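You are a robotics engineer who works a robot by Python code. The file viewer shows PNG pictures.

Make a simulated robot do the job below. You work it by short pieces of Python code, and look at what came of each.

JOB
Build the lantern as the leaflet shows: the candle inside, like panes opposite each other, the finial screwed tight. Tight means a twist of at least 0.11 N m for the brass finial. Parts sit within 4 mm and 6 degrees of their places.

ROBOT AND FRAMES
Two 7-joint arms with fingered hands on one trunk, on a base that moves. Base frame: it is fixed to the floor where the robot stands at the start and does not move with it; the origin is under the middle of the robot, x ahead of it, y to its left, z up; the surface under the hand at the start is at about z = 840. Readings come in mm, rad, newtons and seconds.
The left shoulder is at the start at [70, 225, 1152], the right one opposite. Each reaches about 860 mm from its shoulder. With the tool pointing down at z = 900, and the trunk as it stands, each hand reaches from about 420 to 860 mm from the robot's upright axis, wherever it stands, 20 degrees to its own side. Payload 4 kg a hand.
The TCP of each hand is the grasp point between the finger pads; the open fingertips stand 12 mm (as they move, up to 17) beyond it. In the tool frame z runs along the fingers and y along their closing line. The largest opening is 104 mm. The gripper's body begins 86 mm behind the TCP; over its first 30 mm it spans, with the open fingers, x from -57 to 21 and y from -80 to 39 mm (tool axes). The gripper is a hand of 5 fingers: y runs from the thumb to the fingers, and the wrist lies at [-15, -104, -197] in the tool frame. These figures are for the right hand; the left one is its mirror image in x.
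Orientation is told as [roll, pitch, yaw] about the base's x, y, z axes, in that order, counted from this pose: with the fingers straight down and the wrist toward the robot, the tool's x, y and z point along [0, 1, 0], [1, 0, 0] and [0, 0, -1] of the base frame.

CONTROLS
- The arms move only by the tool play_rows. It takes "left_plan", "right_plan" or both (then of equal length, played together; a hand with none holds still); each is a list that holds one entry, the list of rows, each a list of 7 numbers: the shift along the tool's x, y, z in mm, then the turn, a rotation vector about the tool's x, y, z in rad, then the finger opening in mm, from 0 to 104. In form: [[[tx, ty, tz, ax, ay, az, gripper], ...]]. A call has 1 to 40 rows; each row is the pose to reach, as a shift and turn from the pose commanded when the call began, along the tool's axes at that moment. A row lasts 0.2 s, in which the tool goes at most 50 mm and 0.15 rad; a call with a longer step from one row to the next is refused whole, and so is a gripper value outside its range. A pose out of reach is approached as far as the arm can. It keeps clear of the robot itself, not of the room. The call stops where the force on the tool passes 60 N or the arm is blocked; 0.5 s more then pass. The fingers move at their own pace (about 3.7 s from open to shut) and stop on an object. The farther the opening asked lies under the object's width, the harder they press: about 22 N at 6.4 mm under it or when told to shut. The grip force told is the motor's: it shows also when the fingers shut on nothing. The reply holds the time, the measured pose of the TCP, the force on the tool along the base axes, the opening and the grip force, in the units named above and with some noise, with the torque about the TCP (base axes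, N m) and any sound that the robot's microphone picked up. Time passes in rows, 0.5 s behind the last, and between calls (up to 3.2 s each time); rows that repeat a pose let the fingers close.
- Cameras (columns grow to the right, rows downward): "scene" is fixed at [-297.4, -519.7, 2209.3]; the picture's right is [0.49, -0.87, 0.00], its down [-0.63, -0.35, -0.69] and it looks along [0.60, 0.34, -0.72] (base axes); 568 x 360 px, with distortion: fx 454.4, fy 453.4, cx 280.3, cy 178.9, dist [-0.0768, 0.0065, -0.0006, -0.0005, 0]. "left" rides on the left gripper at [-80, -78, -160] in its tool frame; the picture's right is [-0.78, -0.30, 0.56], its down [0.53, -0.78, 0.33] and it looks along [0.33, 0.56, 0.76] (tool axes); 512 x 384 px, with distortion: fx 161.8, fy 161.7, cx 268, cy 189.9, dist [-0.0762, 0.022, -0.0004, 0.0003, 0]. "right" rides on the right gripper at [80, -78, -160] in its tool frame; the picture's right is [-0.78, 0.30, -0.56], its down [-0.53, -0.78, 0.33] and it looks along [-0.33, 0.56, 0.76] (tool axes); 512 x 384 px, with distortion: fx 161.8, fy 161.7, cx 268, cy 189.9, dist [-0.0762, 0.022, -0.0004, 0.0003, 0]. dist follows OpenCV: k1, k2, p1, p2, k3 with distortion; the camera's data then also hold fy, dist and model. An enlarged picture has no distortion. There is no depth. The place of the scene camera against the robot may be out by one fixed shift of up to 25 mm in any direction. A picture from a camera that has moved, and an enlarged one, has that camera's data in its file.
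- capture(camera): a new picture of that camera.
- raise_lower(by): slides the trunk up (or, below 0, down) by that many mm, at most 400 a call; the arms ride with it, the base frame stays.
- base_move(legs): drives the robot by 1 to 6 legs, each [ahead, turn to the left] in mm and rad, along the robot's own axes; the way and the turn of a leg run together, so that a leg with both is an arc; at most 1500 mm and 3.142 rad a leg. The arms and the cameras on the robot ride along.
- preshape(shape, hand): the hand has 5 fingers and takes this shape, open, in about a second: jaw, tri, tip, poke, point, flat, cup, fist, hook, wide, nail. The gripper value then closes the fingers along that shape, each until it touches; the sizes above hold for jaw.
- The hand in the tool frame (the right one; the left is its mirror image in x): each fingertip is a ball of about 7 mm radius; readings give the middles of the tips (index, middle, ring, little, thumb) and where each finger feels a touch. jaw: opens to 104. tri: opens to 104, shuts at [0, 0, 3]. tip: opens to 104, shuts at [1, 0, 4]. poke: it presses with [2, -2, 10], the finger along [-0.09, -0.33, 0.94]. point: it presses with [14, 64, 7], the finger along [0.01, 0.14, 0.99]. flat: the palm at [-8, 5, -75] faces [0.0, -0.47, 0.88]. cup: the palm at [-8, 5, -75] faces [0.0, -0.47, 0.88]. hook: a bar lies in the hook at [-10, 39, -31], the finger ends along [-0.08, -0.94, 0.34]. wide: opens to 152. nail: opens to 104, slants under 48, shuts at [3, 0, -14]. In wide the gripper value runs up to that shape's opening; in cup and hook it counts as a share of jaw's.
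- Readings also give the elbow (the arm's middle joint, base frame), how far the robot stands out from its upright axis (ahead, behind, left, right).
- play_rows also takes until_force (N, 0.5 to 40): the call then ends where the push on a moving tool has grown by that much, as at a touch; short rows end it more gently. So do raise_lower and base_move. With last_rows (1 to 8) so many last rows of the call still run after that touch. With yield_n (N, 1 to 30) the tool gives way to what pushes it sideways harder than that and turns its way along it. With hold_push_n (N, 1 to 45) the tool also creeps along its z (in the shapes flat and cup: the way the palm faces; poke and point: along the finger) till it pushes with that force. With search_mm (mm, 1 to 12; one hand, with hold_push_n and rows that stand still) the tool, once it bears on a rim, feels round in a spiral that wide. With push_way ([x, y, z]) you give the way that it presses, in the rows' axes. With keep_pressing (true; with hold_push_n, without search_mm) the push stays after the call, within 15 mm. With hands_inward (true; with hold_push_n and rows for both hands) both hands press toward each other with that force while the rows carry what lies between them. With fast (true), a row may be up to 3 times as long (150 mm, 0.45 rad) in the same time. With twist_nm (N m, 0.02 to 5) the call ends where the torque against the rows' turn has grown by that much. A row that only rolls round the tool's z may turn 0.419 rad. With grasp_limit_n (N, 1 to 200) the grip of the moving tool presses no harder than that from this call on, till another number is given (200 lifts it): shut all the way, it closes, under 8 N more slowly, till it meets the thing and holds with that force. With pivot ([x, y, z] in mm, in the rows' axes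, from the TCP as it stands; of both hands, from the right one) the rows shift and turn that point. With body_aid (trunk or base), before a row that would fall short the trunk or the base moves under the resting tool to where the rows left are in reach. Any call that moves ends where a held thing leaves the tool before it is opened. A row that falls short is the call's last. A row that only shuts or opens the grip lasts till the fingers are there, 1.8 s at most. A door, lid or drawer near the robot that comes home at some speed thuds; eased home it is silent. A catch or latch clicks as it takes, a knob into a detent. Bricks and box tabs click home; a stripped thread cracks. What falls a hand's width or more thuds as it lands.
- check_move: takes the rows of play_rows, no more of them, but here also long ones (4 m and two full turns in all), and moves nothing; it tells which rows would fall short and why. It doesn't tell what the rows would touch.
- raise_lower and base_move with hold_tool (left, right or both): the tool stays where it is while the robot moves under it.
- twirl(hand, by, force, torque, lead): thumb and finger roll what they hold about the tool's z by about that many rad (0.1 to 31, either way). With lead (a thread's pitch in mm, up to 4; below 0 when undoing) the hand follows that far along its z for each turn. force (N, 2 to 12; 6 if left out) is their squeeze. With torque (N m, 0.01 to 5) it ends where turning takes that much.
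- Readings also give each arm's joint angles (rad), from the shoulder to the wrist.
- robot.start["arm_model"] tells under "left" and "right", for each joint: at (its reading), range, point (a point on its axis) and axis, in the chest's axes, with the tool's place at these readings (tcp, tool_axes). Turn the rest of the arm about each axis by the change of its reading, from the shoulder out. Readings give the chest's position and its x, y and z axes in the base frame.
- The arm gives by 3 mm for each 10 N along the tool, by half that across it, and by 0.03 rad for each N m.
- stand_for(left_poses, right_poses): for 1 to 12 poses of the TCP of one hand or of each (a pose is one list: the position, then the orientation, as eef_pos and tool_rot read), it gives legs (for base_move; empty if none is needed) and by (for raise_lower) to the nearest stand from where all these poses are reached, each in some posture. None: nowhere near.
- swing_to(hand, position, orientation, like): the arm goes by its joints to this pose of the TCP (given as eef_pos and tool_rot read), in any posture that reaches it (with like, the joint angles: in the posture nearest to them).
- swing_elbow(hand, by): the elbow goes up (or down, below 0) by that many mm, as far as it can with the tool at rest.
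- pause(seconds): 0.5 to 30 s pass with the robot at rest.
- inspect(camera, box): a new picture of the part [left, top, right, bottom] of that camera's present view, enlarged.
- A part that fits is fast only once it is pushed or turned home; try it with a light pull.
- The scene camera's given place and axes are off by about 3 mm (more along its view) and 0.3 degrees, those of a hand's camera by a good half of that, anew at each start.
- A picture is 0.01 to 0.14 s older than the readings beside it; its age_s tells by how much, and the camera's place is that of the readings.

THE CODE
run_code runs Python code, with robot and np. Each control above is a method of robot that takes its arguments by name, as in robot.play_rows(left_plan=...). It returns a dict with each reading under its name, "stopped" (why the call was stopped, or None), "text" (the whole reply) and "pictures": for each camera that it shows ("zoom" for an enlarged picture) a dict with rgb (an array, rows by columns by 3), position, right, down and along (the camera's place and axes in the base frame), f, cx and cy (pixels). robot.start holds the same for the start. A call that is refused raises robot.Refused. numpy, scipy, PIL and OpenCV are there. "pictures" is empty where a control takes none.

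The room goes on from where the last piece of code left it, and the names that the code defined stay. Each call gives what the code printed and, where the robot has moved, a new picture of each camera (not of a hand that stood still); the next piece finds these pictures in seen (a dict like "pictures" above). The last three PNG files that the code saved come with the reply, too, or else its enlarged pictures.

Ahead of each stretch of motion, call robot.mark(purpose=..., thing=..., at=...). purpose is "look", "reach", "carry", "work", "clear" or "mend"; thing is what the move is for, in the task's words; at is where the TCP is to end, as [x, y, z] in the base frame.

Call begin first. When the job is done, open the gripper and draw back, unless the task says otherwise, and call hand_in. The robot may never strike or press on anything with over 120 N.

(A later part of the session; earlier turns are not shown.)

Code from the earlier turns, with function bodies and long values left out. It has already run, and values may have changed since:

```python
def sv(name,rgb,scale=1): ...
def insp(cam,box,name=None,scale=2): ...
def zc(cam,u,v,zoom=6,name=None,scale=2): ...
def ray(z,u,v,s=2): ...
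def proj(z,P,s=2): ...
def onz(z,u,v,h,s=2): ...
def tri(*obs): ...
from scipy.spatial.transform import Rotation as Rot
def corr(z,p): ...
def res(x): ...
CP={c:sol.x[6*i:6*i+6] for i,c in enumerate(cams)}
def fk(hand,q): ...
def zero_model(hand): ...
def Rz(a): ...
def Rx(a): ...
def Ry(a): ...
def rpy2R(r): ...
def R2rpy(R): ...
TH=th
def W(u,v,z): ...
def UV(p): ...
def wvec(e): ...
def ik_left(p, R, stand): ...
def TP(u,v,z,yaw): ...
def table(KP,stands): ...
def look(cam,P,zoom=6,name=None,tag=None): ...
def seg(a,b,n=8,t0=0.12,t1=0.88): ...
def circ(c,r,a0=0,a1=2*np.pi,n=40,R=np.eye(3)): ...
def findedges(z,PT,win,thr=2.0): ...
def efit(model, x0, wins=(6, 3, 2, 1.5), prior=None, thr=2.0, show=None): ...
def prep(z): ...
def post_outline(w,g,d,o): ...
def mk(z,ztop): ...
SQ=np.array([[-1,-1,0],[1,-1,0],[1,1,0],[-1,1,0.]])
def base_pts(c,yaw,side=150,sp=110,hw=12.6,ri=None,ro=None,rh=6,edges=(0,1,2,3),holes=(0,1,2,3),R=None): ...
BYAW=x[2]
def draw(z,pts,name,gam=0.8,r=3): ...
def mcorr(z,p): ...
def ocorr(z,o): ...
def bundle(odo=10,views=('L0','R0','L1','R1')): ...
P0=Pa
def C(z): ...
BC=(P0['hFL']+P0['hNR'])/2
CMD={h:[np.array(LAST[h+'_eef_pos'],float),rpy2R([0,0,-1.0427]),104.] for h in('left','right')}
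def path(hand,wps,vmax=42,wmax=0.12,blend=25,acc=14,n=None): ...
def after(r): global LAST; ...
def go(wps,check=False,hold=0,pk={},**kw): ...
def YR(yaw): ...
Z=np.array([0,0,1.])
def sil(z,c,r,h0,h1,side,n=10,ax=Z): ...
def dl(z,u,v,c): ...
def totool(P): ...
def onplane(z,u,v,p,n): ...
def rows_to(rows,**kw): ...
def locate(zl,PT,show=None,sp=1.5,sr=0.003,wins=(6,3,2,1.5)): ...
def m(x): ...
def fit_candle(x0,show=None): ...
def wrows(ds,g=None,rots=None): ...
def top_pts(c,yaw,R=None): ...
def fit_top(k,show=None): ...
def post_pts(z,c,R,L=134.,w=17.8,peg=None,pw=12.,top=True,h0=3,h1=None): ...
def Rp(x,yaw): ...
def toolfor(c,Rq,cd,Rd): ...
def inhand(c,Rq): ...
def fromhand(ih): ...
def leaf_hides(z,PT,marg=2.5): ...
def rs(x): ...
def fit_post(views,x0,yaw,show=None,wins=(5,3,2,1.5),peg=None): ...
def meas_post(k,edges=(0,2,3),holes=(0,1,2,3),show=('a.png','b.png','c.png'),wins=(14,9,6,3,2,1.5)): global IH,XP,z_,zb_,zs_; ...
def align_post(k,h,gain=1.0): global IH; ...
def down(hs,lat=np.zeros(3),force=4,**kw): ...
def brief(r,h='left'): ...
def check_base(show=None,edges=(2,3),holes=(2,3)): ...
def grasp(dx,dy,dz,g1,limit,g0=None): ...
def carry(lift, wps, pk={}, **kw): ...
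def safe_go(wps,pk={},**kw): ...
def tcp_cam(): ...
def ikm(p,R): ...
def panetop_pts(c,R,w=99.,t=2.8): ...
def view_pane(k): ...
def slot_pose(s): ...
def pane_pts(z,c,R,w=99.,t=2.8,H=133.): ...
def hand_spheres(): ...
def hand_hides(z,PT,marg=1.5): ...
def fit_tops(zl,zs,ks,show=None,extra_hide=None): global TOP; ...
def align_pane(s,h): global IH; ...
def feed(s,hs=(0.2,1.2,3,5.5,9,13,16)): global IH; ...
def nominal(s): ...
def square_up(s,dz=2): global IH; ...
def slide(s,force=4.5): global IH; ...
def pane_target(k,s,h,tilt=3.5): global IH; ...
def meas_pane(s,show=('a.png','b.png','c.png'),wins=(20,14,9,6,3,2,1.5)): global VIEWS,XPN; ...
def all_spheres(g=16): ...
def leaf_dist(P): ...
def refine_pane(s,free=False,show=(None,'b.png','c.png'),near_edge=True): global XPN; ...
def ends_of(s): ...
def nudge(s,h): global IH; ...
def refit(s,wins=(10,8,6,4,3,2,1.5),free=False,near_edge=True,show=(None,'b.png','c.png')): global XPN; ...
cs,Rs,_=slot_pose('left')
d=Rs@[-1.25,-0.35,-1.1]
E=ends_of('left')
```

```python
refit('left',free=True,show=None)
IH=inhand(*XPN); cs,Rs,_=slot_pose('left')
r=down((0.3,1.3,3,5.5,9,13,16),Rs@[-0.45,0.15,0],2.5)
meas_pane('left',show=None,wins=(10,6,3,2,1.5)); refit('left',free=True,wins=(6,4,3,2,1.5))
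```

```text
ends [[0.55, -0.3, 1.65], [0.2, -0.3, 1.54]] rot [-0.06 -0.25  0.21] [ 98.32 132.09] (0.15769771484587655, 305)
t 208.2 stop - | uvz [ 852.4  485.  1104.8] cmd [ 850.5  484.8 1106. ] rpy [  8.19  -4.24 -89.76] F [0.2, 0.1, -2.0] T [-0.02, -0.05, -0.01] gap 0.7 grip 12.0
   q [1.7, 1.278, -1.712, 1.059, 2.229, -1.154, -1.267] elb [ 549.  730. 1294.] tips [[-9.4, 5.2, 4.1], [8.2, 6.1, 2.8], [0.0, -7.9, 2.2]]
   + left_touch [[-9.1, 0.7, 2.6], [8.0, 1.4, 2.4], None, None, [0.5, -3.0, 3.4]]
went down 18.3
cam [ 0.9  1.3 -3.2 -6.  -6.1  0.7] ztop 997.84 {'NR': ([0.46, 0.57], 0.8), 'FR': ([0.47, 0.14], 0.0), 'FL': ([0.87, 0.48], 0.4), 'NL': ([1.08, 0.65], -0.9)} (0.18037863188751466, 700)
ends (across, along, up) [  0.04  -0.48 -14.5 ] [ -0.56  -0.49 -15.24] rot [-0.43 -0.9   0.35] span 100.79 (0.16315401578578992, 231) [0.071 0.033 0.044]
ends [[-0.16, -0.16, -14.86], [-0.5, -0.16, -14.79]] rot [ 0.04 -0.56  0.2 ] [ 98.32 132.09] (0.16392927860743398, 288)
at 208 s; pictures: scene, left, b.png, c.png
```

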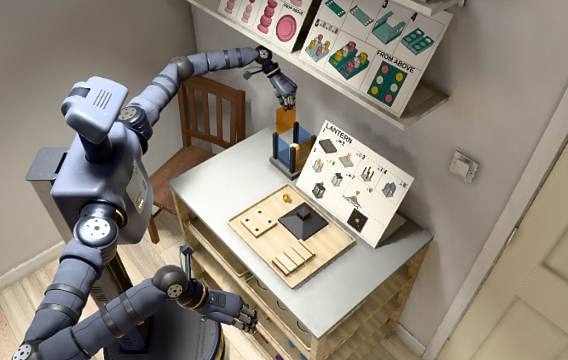

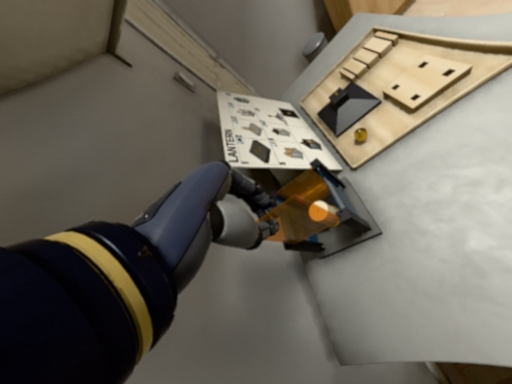

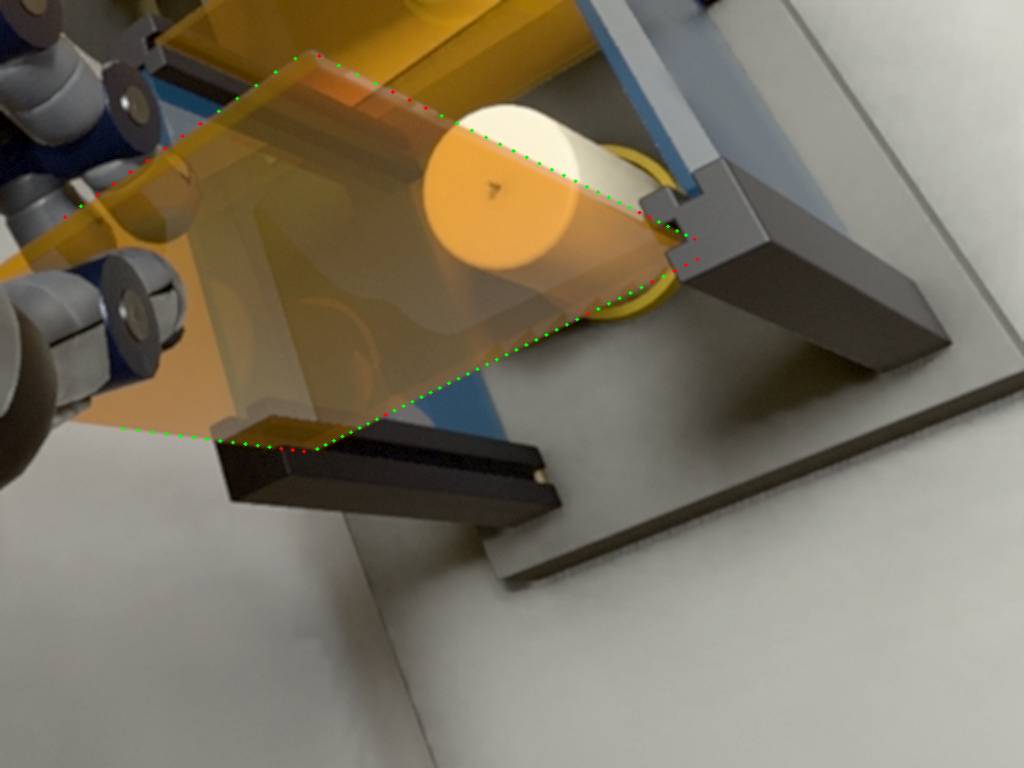

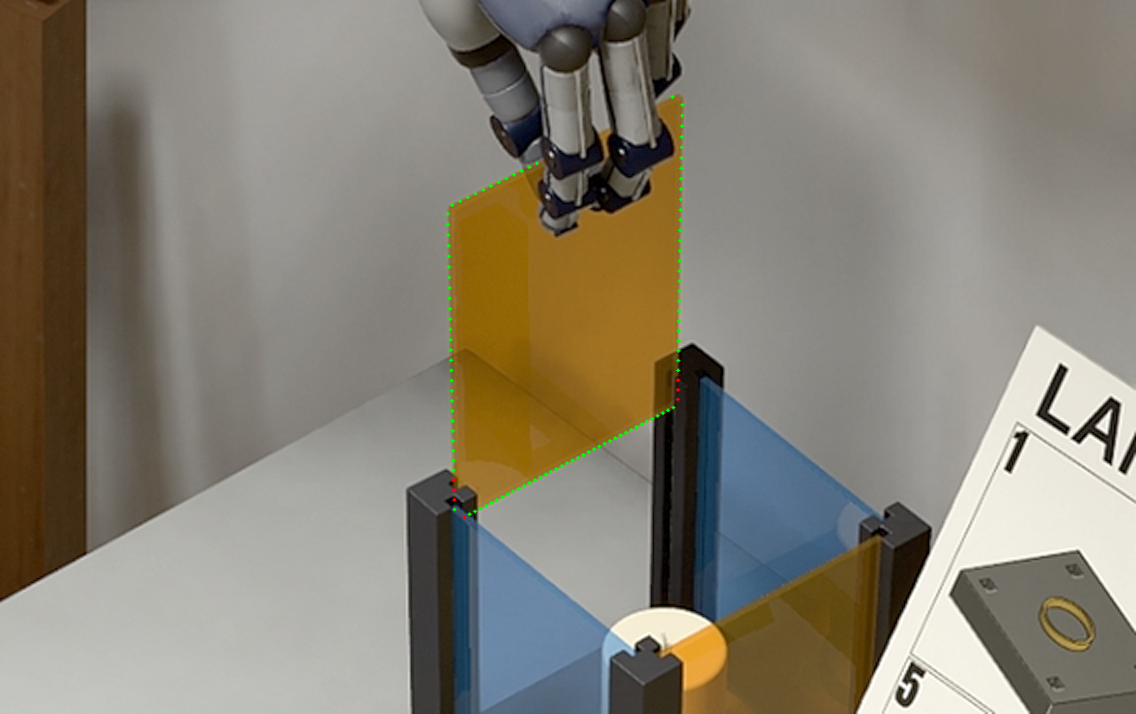

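```python
XPN=(XPN[0]-W(0.45,0.4,-0.3),XPN[1])
r=slide('left')
```

```text
t 214.3 stop stopped in row 27 (left hand): the force on the tool changed by as much as was asked; the  | uvz [850.4 484.  985.4] cmd [850.4 483.9 982.2] rpy [  8.19  -4.24 -89.76] F [0.1, 0.8, 0.9] T [-0.03, -0.02, -0.02] gap 0.7 grip 11.7
   q [1.414, 1.225, -1.721, 0.99, 2.419, -0.949, -1.494] elb [ 560.  718. 1258.] tips [[-9.4, 5.2, 4.1], [8.2, 6.1, 2.8], [0.0, -7.9, 2.2]]
   + left_touch [[-8.2, 0.3, 3.9], [8.0, 0.8, 3.4], None, None, [-0.4, -2.7, 2.7]]
went down 119.4 of 120.3
at 214 s; pictures: scene, left, a.png, b.png
```

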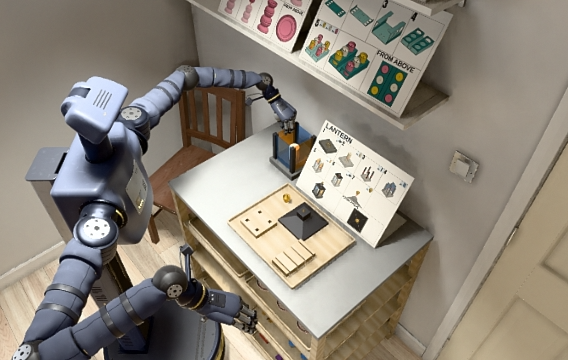

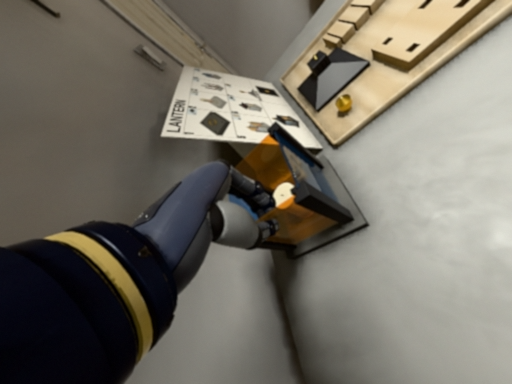

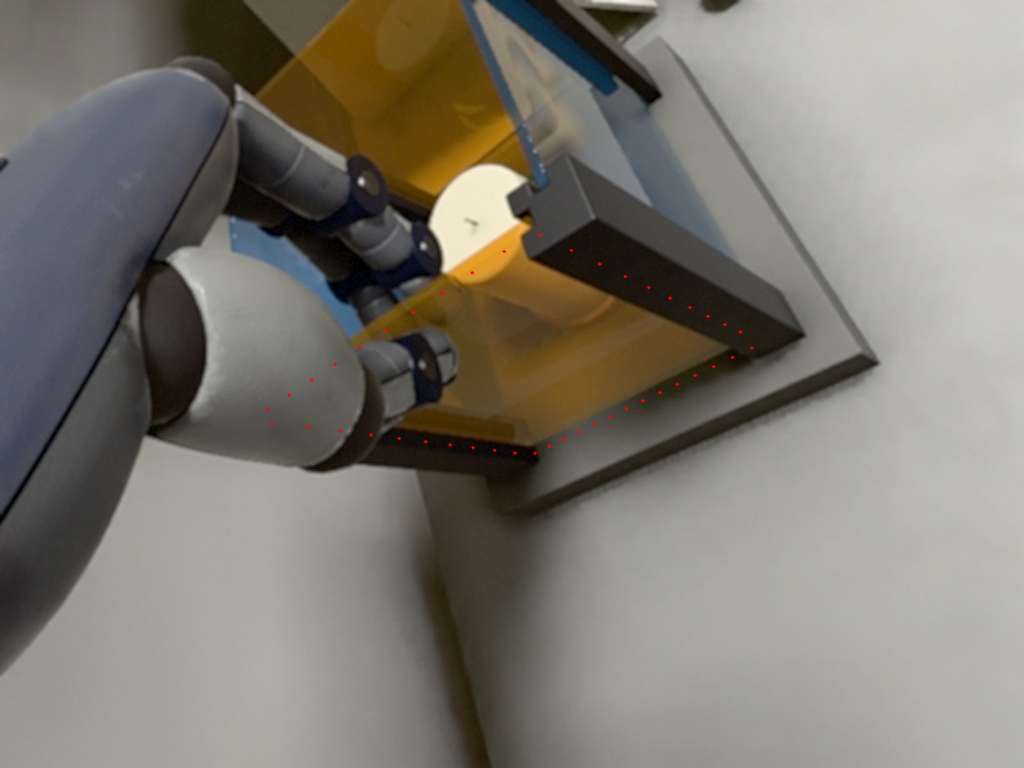

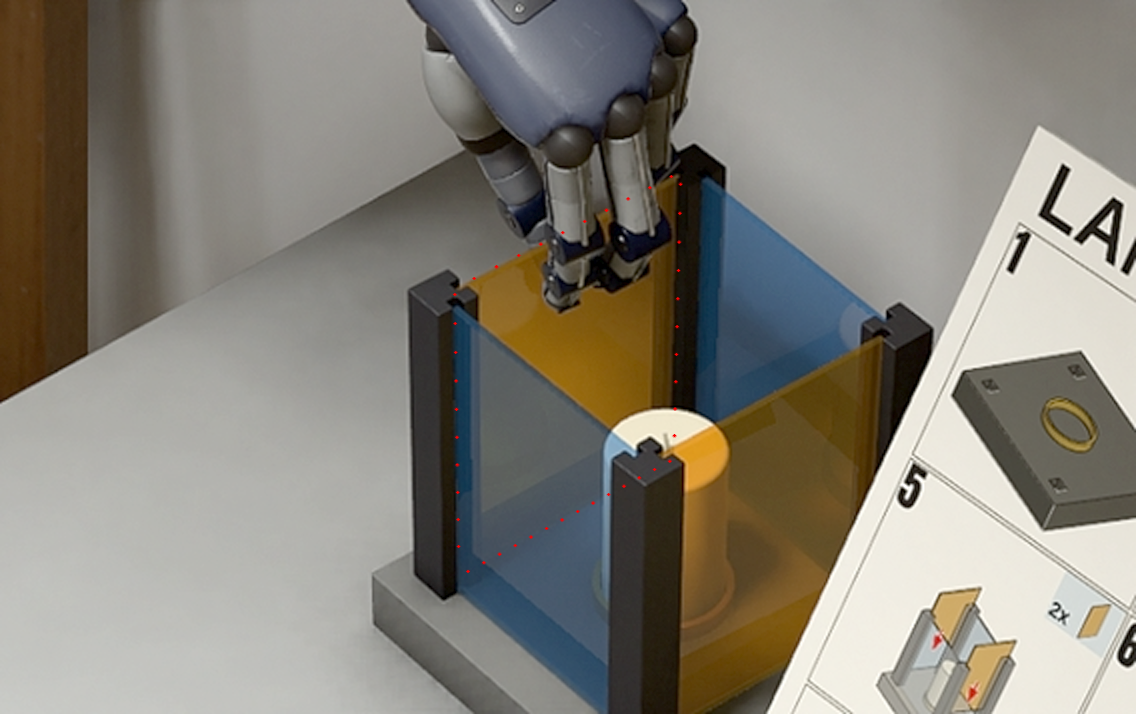

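```python
print({k:UV(v).round(1) for k,v in P0.items() if k[:3] in('cap','roo','stu','fin')})
print(CP)
```

```text
{'fin': array([680.1, 288.6, 878.9]), 'roofFL': array([726.6, 232. , 852.8]), 'roofFR': array([723.1,  95.7, 853.6]), 'roofNL': array([590.5, 235. , 852.4]), 'capNL': array([639.9, 184.1, 906.8]), 'capNR': array([638.9, 147.6, 907.5]), 'capFR': array([674.7, 146.6, 907.7]), 'capFL': array([675.8, 183.3, 907.2]), 'stud': array([656.8, 165.4, 918.2])}
{'S': array([-5.974, -5.832, -9.154,  0.006,  0.001,  0.   ]), 'L0': array([-0.227,  0.163, -1.336,  0.   ,  0.002, -0.003]), 'R0': array([ 0.309, -0.098,  1.728, -0.005,  0.004,  0.002])}
at 214 s; pictures: none, as the robot has not moved
```

```python
print(SQ)
SQ4=np.array([[-1,-1,0],[1,-1,0],[1,1,0],[-1,1,0]],float)
# roof frame: origin at the centre of the eave's top level. dims: a eave half width, e eave height, b cap half, h1 cap foot, h2 cap top, h3 stud top, r stud
RD=np.array([68.2,11.0,18.0,32.0,54.3,65.0,3.0])
def roof_local(D):
    a,e,b,h1,h2,h3,r=D; o=[]
    for i in range(4):
        s,t=SQ4[i],SQ4[(i+1)%4]
        o+=[seg(s*a,t*a,22,.04,.96),seg(s*a-Z*e,t*a-Z*e,14,.05,.95),seg(s*a,s*a-Z*e,3,.25,.75),seg(s*a,s*b+Z*h1,12,.08,.92),seg(s*b+Z*h1,t*b+Z*h1,6),seg(s*b+Z*h2,t*b+Z*h2,10),seg(s*b+Z*h1,s*b+Z*h2,5,.15,.85)]
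    return np.vstack(o)
RKIND=np.tile(np.repeat(np.arange(7),[22,14,3,12,6,10,5]),4)
def in_roof(Q,D,m=0.25):
    a,e,b,h1,h2,h3,r=D; w=np.abs(Q[...,:2]).max(-1); h=Q[...,2]
    return ((h>-e+m)&(w<a-m)&(w<a-(a-b)*h/h1-2*m)&(h<h1))|((h>=h1-1)&(h<h2-m)&(w<b-m))|((h>=h2-1)&(h<h3+1)&(np.hypot(Q[...,0],Q[...,1])<r+1.2))
def roof_hides(z,PT,c,Rq,D=None,m=0.25):
    D=RD if D is None else D; o=Rq.T@(z['position']-c); Q=(PT[:,:3]-c)@Rq; d=o-Q; d/=np.linalg.norm(d,axis=1)[:,None]
    return in_roof(Q[:,None]+d[:,None]*np.arange(0.6,260,0.8)[None,:,None],D,m).any(1)
def roof_pts(c,Rq,D=None):
    L=roof_local(RD if D is None else D); return np.hstack([c+L[:,:3]@Rq.T,L[:,3:]@Rq.T])
RC0=W(657.3,165.2,853); RY0=TH+np.radians(-1.3)
zs=C(prep(look('scene',RC0+Z*15,6))); zl=C(prep(look('left',RC0+Z*15,5)))
V=[zs,zl]; M=[~roof_hides(v,roof_pts(RC0,Rz(RY0)),RC0,Rz(RY0)) for v in V]
def mdl(x):
    PT=roof_pts(x[:3],Rz(x[3]),np.r_[x[4:9],RD[5:]]); return [(zs,PT[M[0]]),(corr(zl,x[9:15]),PT[M[1]])]
x,sd,q=efit(mdl,np.r_[RC0,RY0,RD[:5],np.zeros(6)],wins=(8,6,4,3,2,1.5),prior=lambda x:np.r_[x[9:12]/1.5,x[12:15]/0.004]*3,show=['a.png','b.png'])
print(UV(x[:3]).round(2),np.degrees(x[3]-TH).round(2),x[4:9].round(2),(x[9:]*[1,1,1,1e3,1e3,1e3]).round(1),q,sd[:9].round(2))
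XR=x
z=zc('scene',345,190,6,'c.png')
```

```text
[[-1. -1.  0.]
 [ 1. -1.  0.]
 [ 1.  1.  0.]
 [-1.  1.  0.]]
[655.81 164.41 855.16] -1.29 [68.28 10.56 18.73 29.16 54.29] [-0.7  0.5 -0.4 -1.9 -0.7  0.3] (0.18434997158434344, 436) [0.3  0.14 0.41 0.   0.03 0.06 0.03 0.07 0.06]
at 214 s; pictures: a.png, b.png, c.png
```

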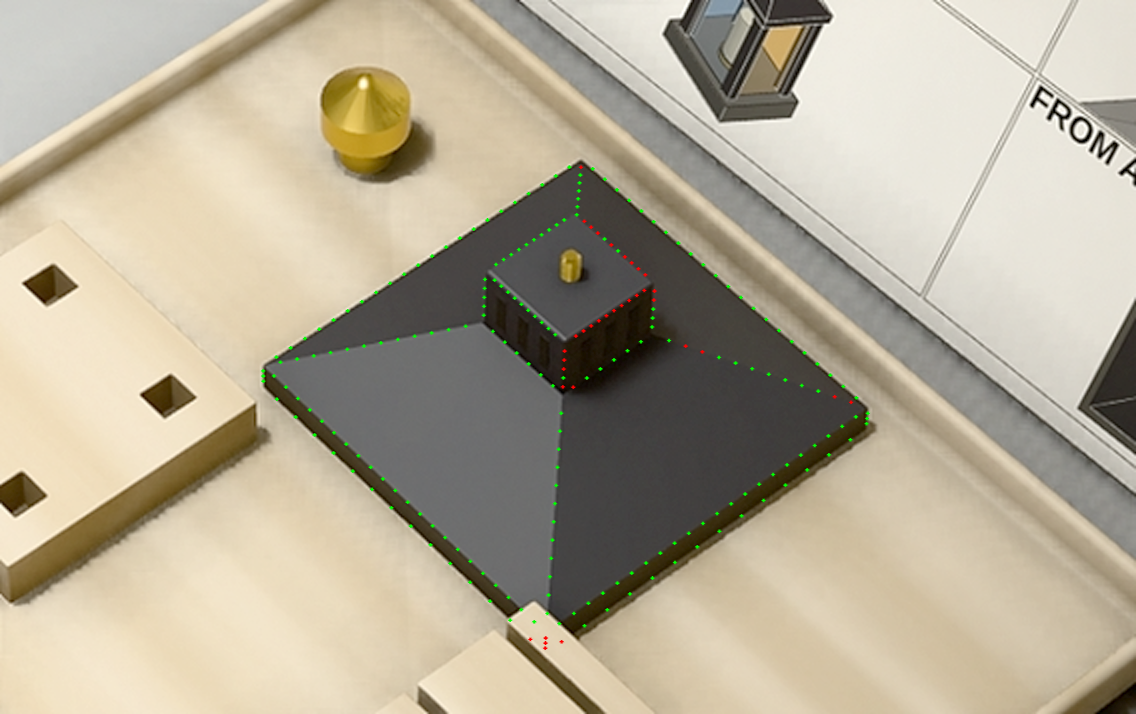

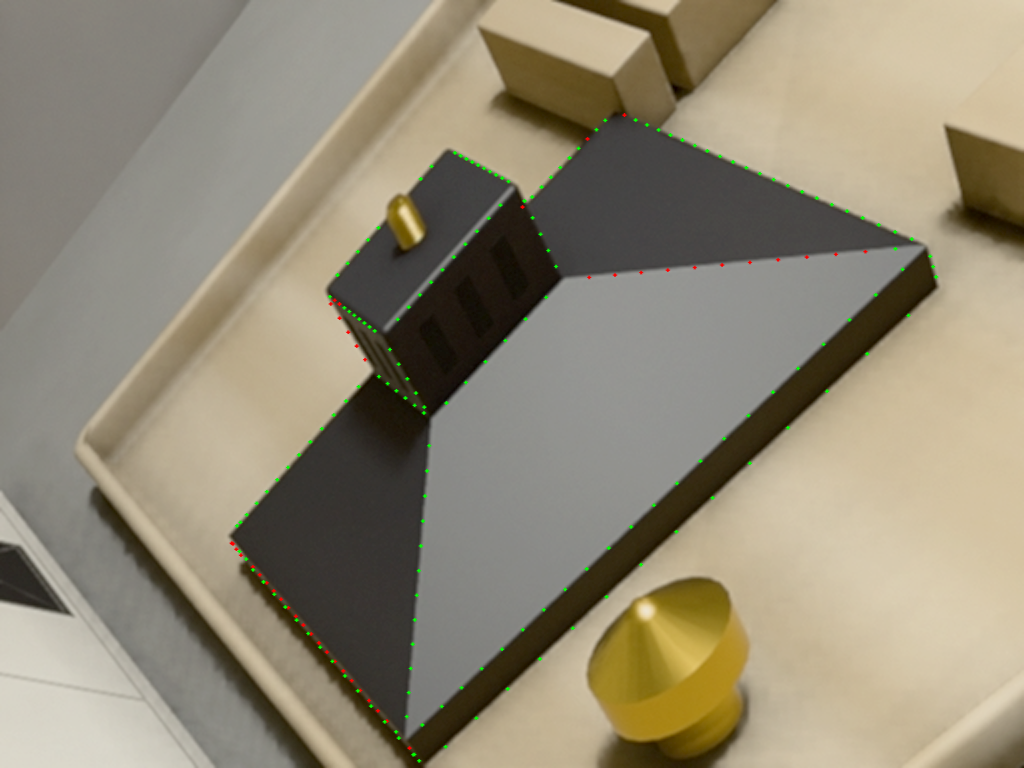

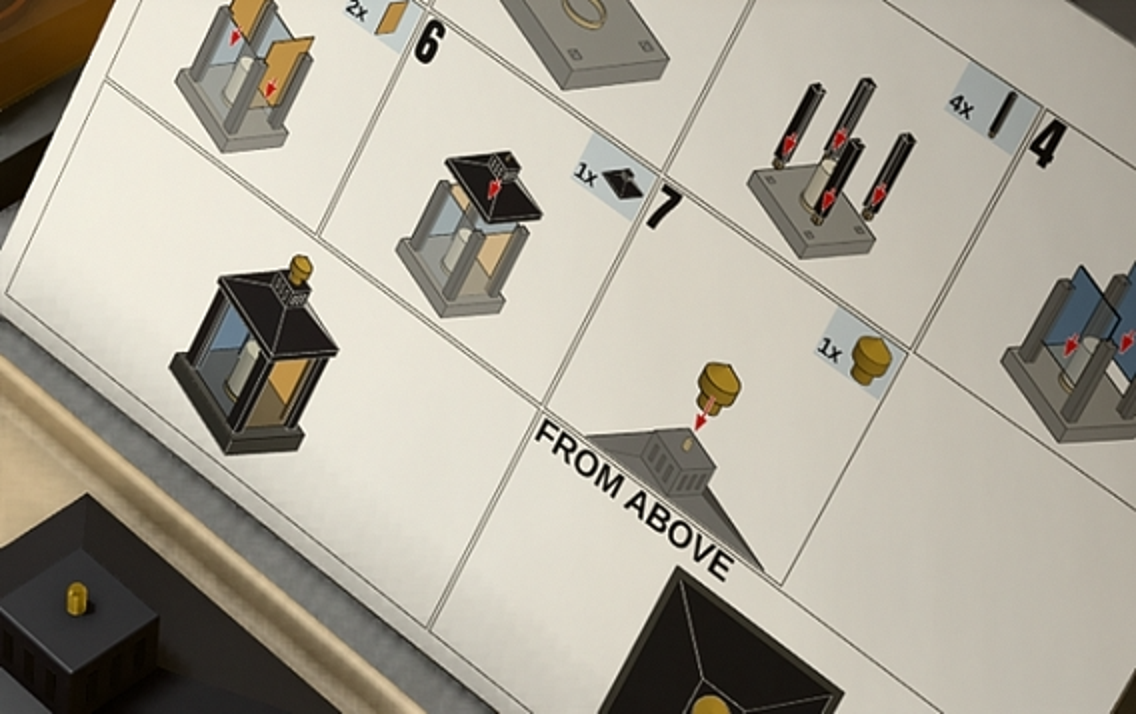

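```python
RC0=XR[:3]+W(0.5,0.4,-0.7); RY0=XR[3]; RD=np.array([68.25,10.4,18.3,29.6,54.2,65.0,3.0])
print(ikm(np.r_[BC[:2],1045],YR(-92.5)),ikm(np.r_[BC[:2],1075],YR(-92.5)),ikm(RC0+Z*46,YR(-91.3)))
p,R,_=CMD['left']
robot.mark(purpose="clear",thing="orange pane",at=(p+Z*60).tolist())
r=rows_to([[0,0,0,0,0,0,15]])
robot.mark(purpose="reach",thing="roof",at=(RC0+Z*46).tolist())
RL=YR(-91.3)
r=safe_go([(p+Z*52,None,15),(W(770,420,1050),None,28),(RC0+W(5,15,110),RL,54),(RC0+W(0,0,76),RL,54)],pk=dict(blend=28,acc=11))
def meas_roof(c,Rq,tilt=False,show=('a.png','b.png'),zoom=2.6,wins=(10,8,6,4,3,2,1.5),dims=False):
    zs=C(prep(look('scene',c+Z*15,6))); zl=C(prep(look('left',c+Z*5,zoom)))
    PT=roof_pts(c,Rq); M=[~roof_hides(v,PT,c,Rq)&~hand_hides(v,PT,3) for v in(zs,zl)]
    RR=lambda x:Rot.from_rotvec(x[3:6]).as_matrix()@Rq
    def mdl(x):
        PT=roof_pts(x[:3],RR(x),np.r_[x[12:17],RD[5:]]); return [(zs,PT[M[0]]),(corr(zl,x[6:12]),PT[M[1]])]
    x,sd,q=efit(mdl,np.r_[c,np.zeros(9),RD[:5]],wins=wins,prior=lambda x:np.r_[x[6:9]/1.5*3,x[9:12]/0.004*3,x[3:5]/(1 if tilt else 1e-4),(x[12:]-RD[:5])/(1 if dims else 0.01)],show=show)
    print('roof',UV(x[:3]).round(2),'rot',np.degrees(Rot.from_matrix(Rz(-TH)@RR(x)).as_rotvec()).round(2),'cam',UV(x[6:9]).round(1),(x[9:12]*1e3).round(1),x[12:].round(2),q)
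    return x[:3],RR(x),x
c,Rq,x=meas_roof(RC0,Rz(RY0),dims=True); t,R=tcp_cam(); print('cap - tcp',UV(c-t-x[6:9]).round(1)); check_base(['c.png'],holes=())
```

```text
(np.float64(0.5), array([ 1.13,  0.95, -0.74,  0.8 ,  1.66, -1.48, -1.19]), array([ 580.,  642., 1206.])) (np.float64(0.51), array([ 1.24,  0.99, -0.87,  0.81,  1.74, -1.48, -1.16]), array([ 583.,  646., 1228.])) (np.float64(1.0), array([ 0.89,  0.61, -0.98,  1.3 ,  1.28, -0.97, -0.46]), array([ 552.,  554., 1111.]))
t 215.8 stop - | uvz [850.3 484.4 985.6] cmd [850.4 483.9 985.4] rpy [  8.19  -4.24 -89.76] F [-0.2, 0.9, 0.0] T [-0.03, 0.0, 0.02] gap 16.1 grip 0.1
   q [1.412, 1.229, -1.721, 0.993, 2.419, -0.949, -1.494] elb [ 559.  716. 1259.] tips [[-9.2, 14.0, 4.5], [8.9, 15.1, 4.2], [0.0, -15.8, 2.8]]
   + left_mean force [-0.13, -0.17, 0.73]
t 219.4 stop - | uvz [655.6 164.3 930.6] cmd [656.3 164.8 930.5] rpy [  0.11   0.06 -91.42] F [1.3, -0.1, 0.5] T [0.0, 0.0, -0.01] gap 52.7 grip 0.2
   q [1.463, 0.693, -1.89, 1.344, 1.838, -0.557, -0.412] elb [ 594.  543. 1247.] tips [[-8.7, 34.4, 4.2], [10.1, 33.8, 4.5], [-1.0, -34.0, 2.8]]
roof [658.05 166.5  846.49] rot [ 0.   -0.   -1.29] cam [-0.6  5.   3.6] [4.1 1.6 0.8] [71.46  0.35 19.14 34.19 58.29] (0.1568656046643621, 328)
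cap - tcp [  3.7  -2.4 -87.5]
base shift [-0.33  2.53  0.  ] 0.33 (0.1824173426982937, 40)
at 219 s; pictures: scene, left, a.png, b.png, c.png
```

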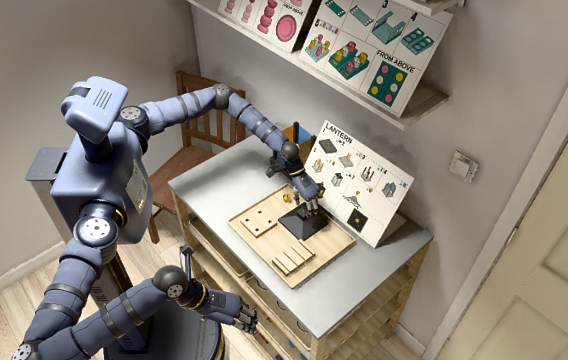

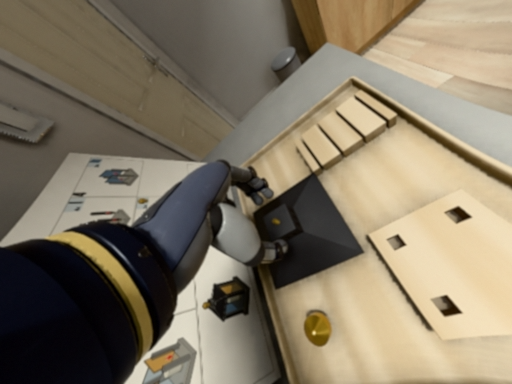

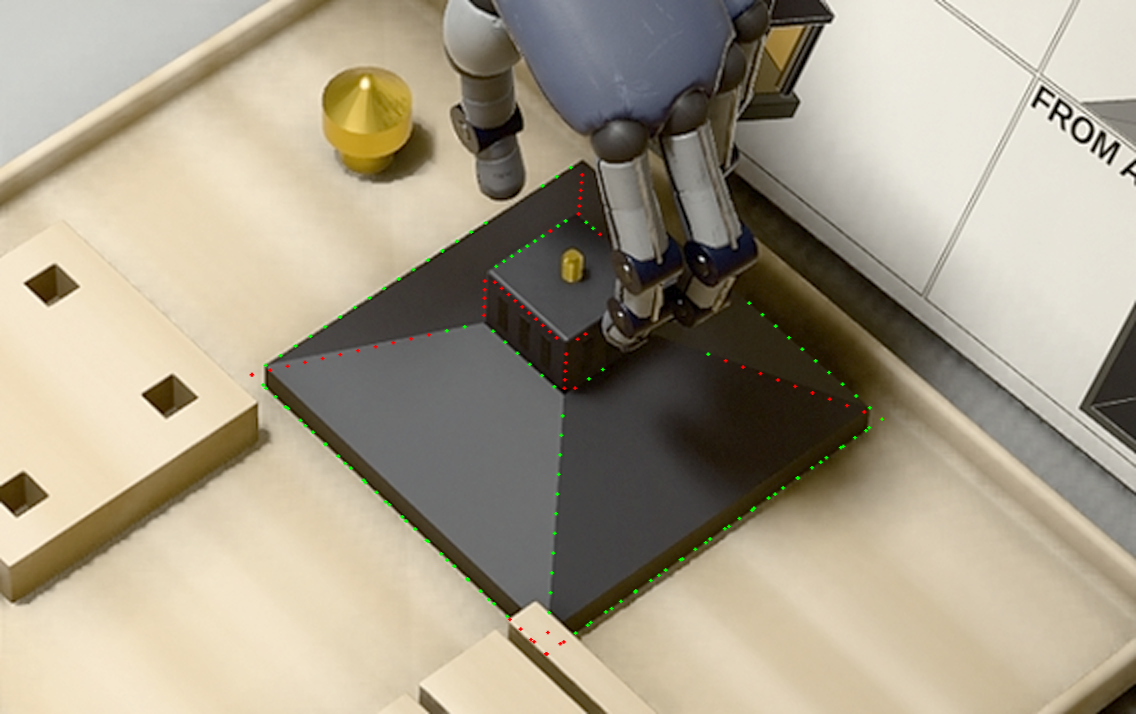

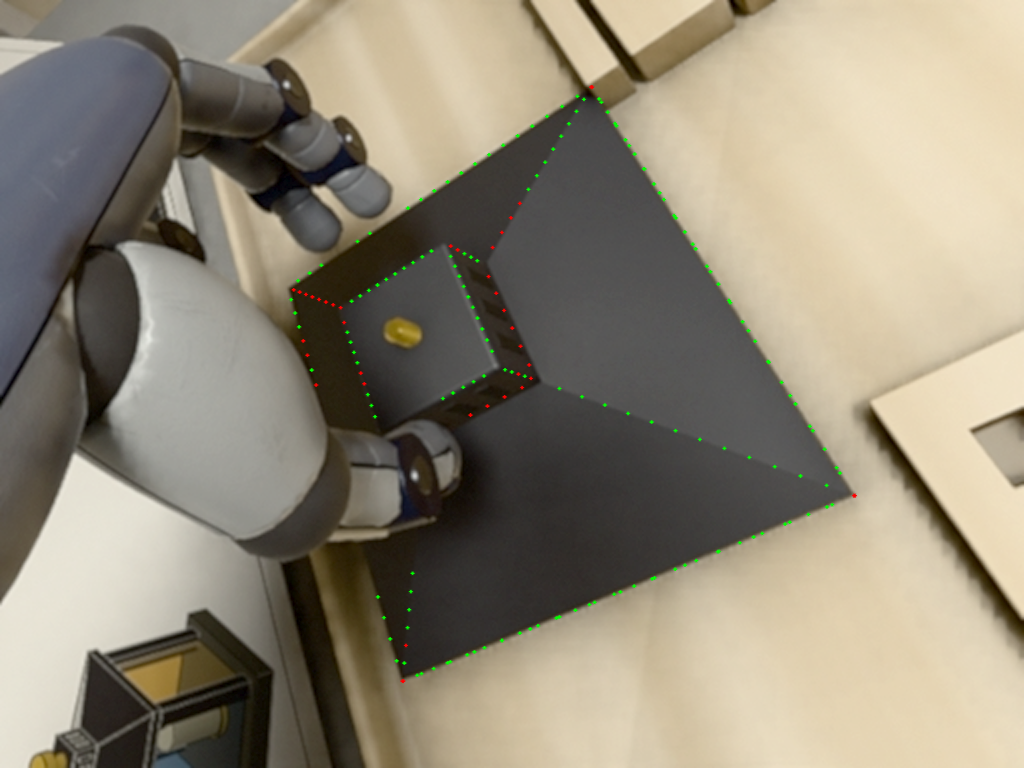

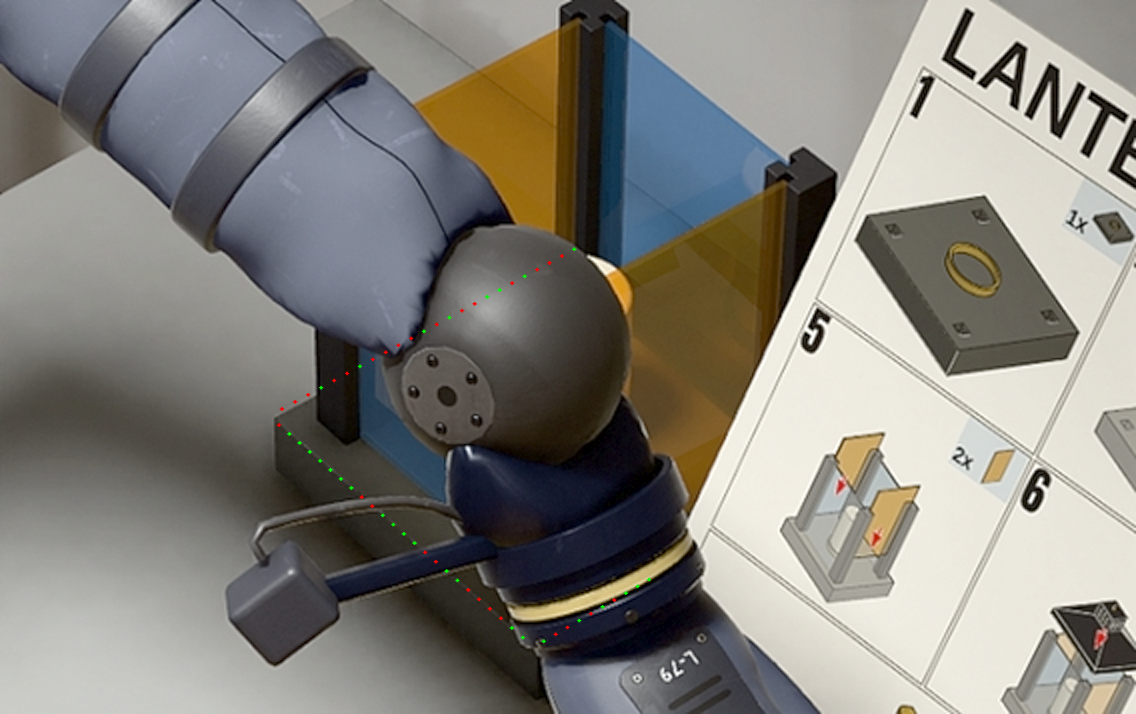

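```python
c,Rq,x=meas_roof(RC0,Rz(RY0),wins=(4,3,2,1.5),show=None); t,R=tcp_cam(); print('cap - tcp',UV(c-t-x[6:9]).round(1))
c,Rq,x=meas_roof(c,Rq,wins=(3,2,1.5),dims=True); print('cap - tcp',UV(c-t-x[6:9]).round(1), UV(t).round(1))
```

```text
roof [655.42 164.07 855.83] rot [-0.   -0.   -1.25] cam [-0.2  0.2  0.4] [-2.8  1.2  1.2] [68.25 10.4  18.31 29.6  54.2 ] (0.1684054853227054, 360)
cap - tcp [  0.7  -0.1 -75.1]
roof [655.74 164.3  855.39] rot [ 0.   -0.   -1.25] cam [-0.   0.4  0.3] [-2.5  0.5  0.9] [68.25 10.99 18.44 29.5  54.43] (0.13507343986057788, 368)
cap - tcp [  0.8   0.1 -75.3] [655.  163.9 930.5]
at 219 s; pictures: a.png, b.png
```

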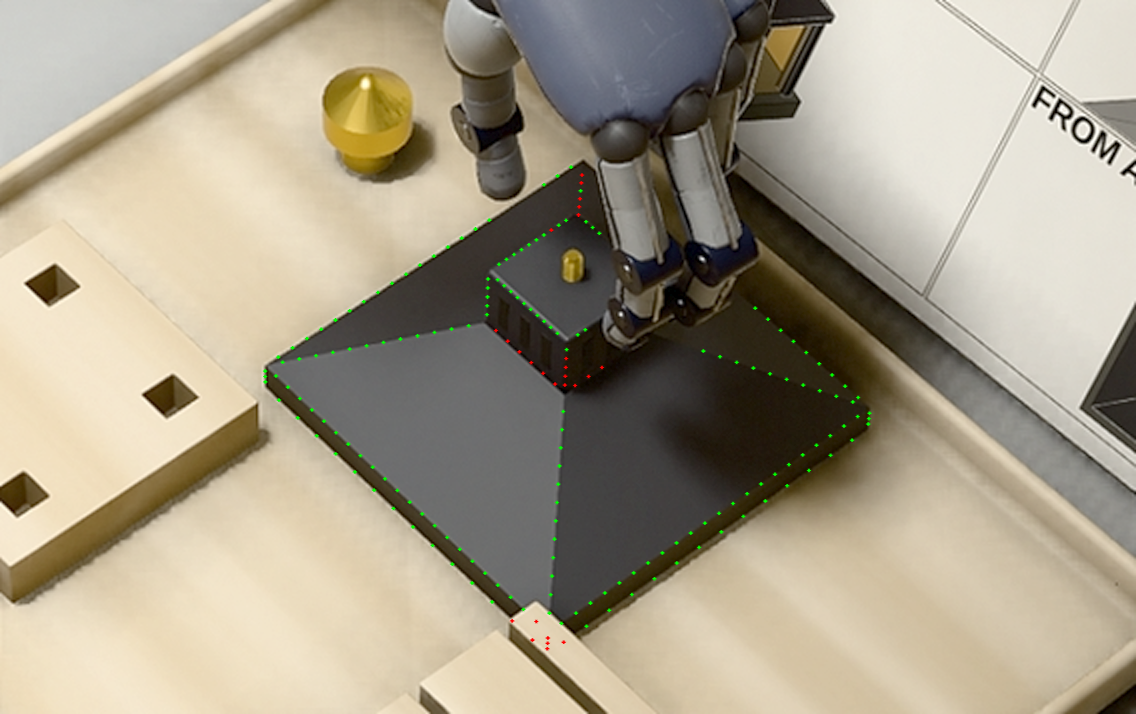

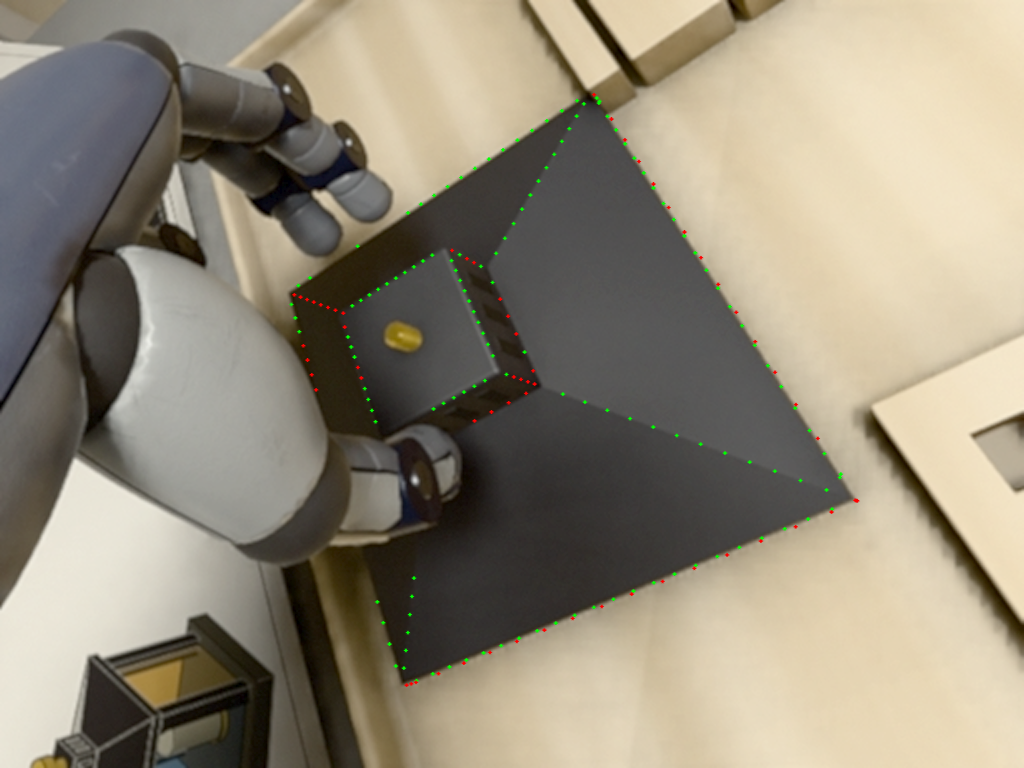

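```python
RC0,RQ0=c,Rq
rows=wrows([W(0.3,0,-3),W(0.5,0,-11),W(0.5,0,-20),W(0.5,0,-27),W(0.5,0,-30),W(0.5,0,-30),W(0.5,0,-30)])
for rw,g in zip(rows,(54,50,50,46,46,46,26)): rw[6]=g
r=rows_to(rows,grasp_limit_n=14)
def meas_roof(c,Rq,tilt=False,show=('a.png','b.png'),zoom=2.4,wins=(4,3,2,1.5),dims=False):
    zs=C(prep(look('scene',c+Z*15,6))); zl=C(prep(look('left',c+Z*5,zoom)))
    PT=roof_pts(c,Rq); M=roof_masks([zs,zl],c,Rq)
    RR=lambda x:Rot.from_rotvec(x[3:6]).as_matrix()@Rq
    def mdl(x):
        PT=roof_pts(x[:3],RR(x),np.r_[x[12:17],RD[5:]]); return [(zs,PT[M[0]]),(corr(zl,x[6:12]),PT[M[1]])]
    x,sd,q=efit(mdl,np.r_[c,np.zeros(9),RD[:5]],wins=wins,prior=lambda x:np.r_[x[6:9]/1.5*3,x[9:12]/0.004*3,x[3:5]/(1 if tilt else 1e-4),(x[12:]-RD[:5])/(1 if dims else 0.01)],show=show)
    print('roof',UV(x[:3]).round(2),'rot',np.degrees(Rot.from_matrix(Rz(-TH)@RR(x)).as_rotvec()).round(2),'cam',UV(x[6:9]).round(1),(x[9:12]*1e3).round(1),x[12:].round(2),q)
    return x[:3],RR(x),x
RSIDE=np.repeat(np.arange(4),72)
def roof_masks(V,c,Rq):
    PT=roof_pts(c,Rq); M=[]
    for v in V:
        m=~roof_hides(v,PT,c,Rq)&~hand_hides(v,PT,3)&~leaf_hides(v,PT,4)&(RKIND!=4)&(RKIND!=6)
        o=Rq.T@(v['position']-c)
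        for i in range(4):
            n=(SQ4[i]+SQ4[(i+1)%4])/2; out=o@n-RD[0]
            if out<0: m&=~((RSIDE==i)&(RKIND==1))
            elif v['cam'][0]=='L' and out<60: m&=~((RSIDE==i)&(RKIND==0))
            if o@n>RD[2]: m&=~((RSIDE==i)&(RKIND==5))
        if v['cam'][0]=='L': m&=RKIND!=2
        M.append(m)
    return M
c,Rq,x=meas_roof(RC0,RQ0,tilt=True,dims=True)
```

```text
t 222.0 stop - | uvz [657.9 165.5 899.4] cmd [656.8 164.8 900.5] rpy [  0.23   0.06 -91.42] F [0.4, 0.6, -0.4] T [0.01, 0.01, 0.03] gap 32.5 grip 13.9
   q [1.389, 0.67, -1.868, 1.286, 1.843, -0.527, -0.466] elb [ 590.  540. 1224.] tips [[-9.3, 23.1, 3.3], [8.0, 24.3, 3.5], [-0.1, -24.2, 2.4]]
   + left_mean force [0.09, -0.14, -0.04]
   + left_touch [[-8.9, 19.6, 3.9], [7.7, 19.4, 4.6], None, None, [-0.7, -19.2, 3.4]]
roof [656.41 165.77 854.21] rot [ 0.05  0.02 -1.27] cam [-0.8  1.7  0.7] [ 0.9 -0.5 -0.1] [68.29 11.02 18.43 29.65 54.69] (0.08662579048407001, 230)
at 222 s; pictures: scene, left, a.png, b.png
```

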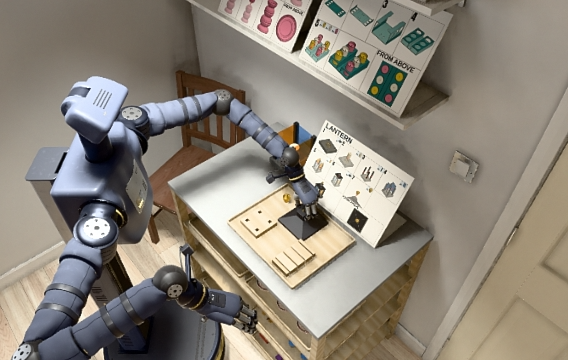

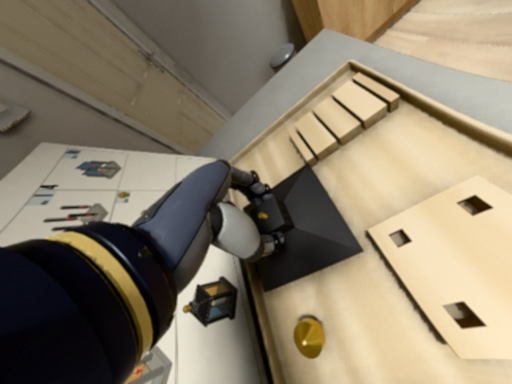

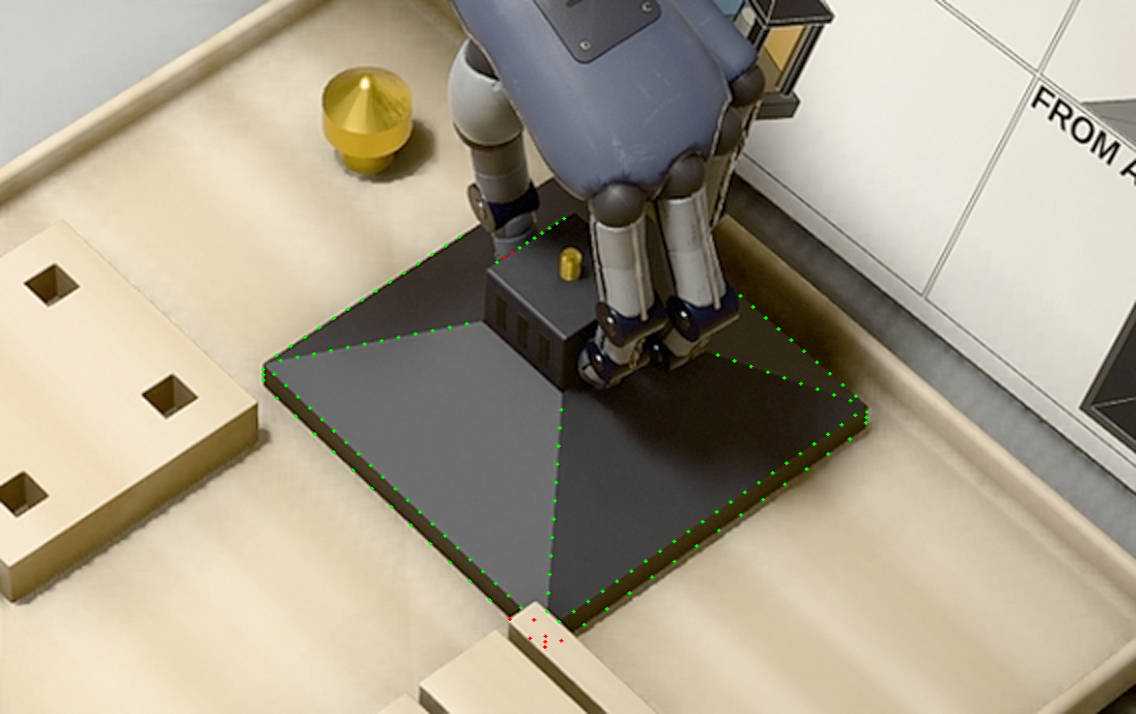

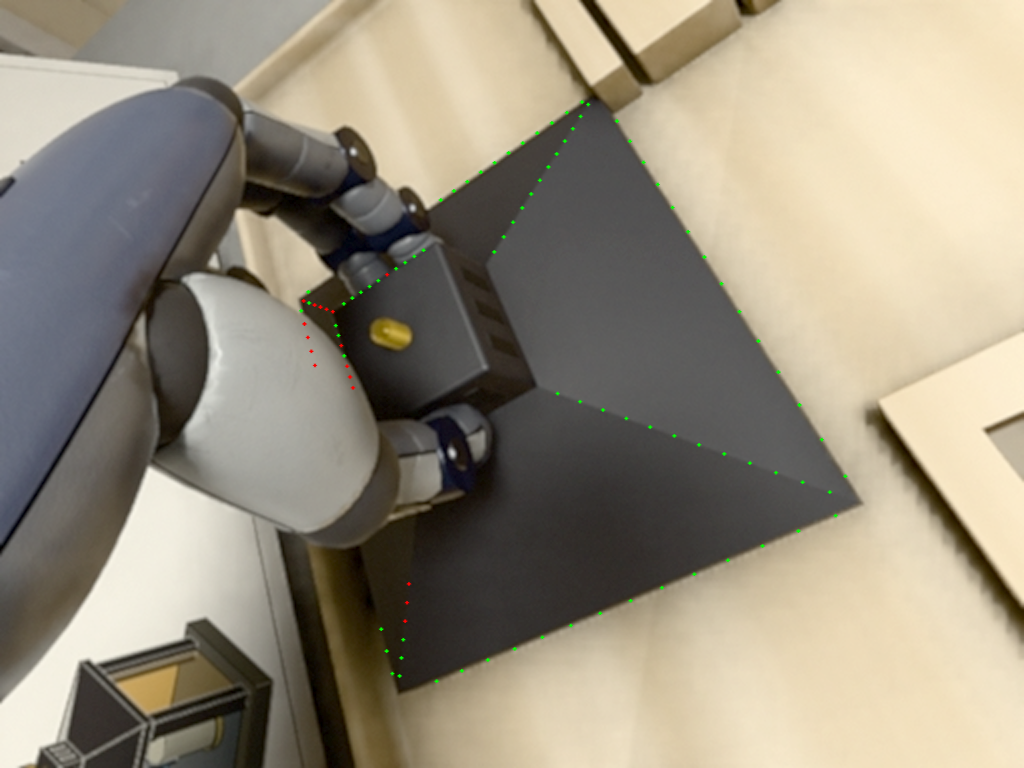

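```python
RD[:5]=x[12:17]; RD[1]=10.6
IH=inhand(c,Rq)
RT=np.r_[(BC+W(0.1,0.2,0))[:2],998+7+10.6]
pt,Rt=toolfor(c,Rq,RT,Rz(BYAW)); print(UV(pt),np.degrees(BYAW-TH))
p=CMD['left'][0]; dz=p[2]-c[2]
wps=[(p+W(0,4,60),),(W(692,395,1030+dz),Rt),(W(775,431,1026+dz),),(pt,)]
# clearance test
p0,R0c,g0=CMD['left']; CMD['left']=[p0+Z*17,R0c,g0]; rows,end=path('left',wps,blend=30,vmax=34,acc=7); CMD['left']=[p0,R0c,g0]
for rw in rows:
    q=p0+Z*17+R0c@rw[:3]; Rr=R0c@Rot.from_rotvec(rw[3:6]).as_matrix(); cc=q+Rr@IH[0]; PT=roof_pts(cc,Rr@IH[1])[:,:3]
    print(UV(cc).round(0),leaf_dist(PT).min().round(0),end=' | ')
    assert leaf_dist(PT).min()>15 and (UV(cc)[0]<700 or cc[2]>1014)
robot.mark(purpose="carry",thing="roof",at=(pt-Z*12).tolist())
r=carry((3,9,17),wps,pk=dict(blend=30,vmax=34,acc=7))
c,Rq,x=meas_roof(*fromhand(IH),tilt=True,wins=(6,4,3,2,1.5))
```

```text
[ 850.903  430.958 1061.855] -2.5266923978454807
[656. 166. 875.] 49.0 | [656. 167. 885.] 53.0 | [656. 169. 901.] 61.0 | [658. 180. 918.] 68.0 | [662. 206. 933.] 71.0 | [667. 235. 948.] 74.0 | [671. 264. 963.] 77.0 | [676. 294. 978.] 81.0 | [680. 323. 993.] 85.0 | [ 685.  352. 1008.] 89.0 | [ 690.  381. 1022.] 94.0 | [ 707.  403. 1029.] 82.0 | [ 738.  416. 1028.] 58.0 | [ 768.  428. 1026.] 39.0 | [ 797.  432. 1023.] 30.0 | [ 821.  432. 1020.] 30.0 | [ 837.  432. 1017.] 31.0 | [ 847.  432. 1016.] 32.0 | [ 851.  432. 1016.] 32.0 | t 226.5 stop - | uvz [ 852.4  431.5 1062.2] cmd [ 850.9  431.  1061.9] rpy [ -0.23   0.11 -92.79] F [0.1, 0.6, -0.9] T [0.03, -0.01, 0.01] gap 32.3 grip 14.0
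   q [1.611, 1.023, -1.756, 0.778, 2.314, -1.264, -1.299] elb [ 584.  654. 1286.] tips [[-9.3, 23.1, 3.3], [7.1, 23.4, 3.8], [-0.1, -24.2, 2.4]]
   + left_touch [[-9.3, 18.6, 4.3], [8.1, 18.6, 3.6], None, None, [-0.1, -18.6, 2.8]]
roof [ 849.94  431.81 1017.2 ] rot [-0.21  0.21 -3.02] cam [0.4 0.5 0.7] [-1.   0.2  1. ] [68.29 10.6  18.44 29.65 54.69] (0.1311463416455916, 223)
at 227 s; pictures: scene, left, a.png, b.png
```

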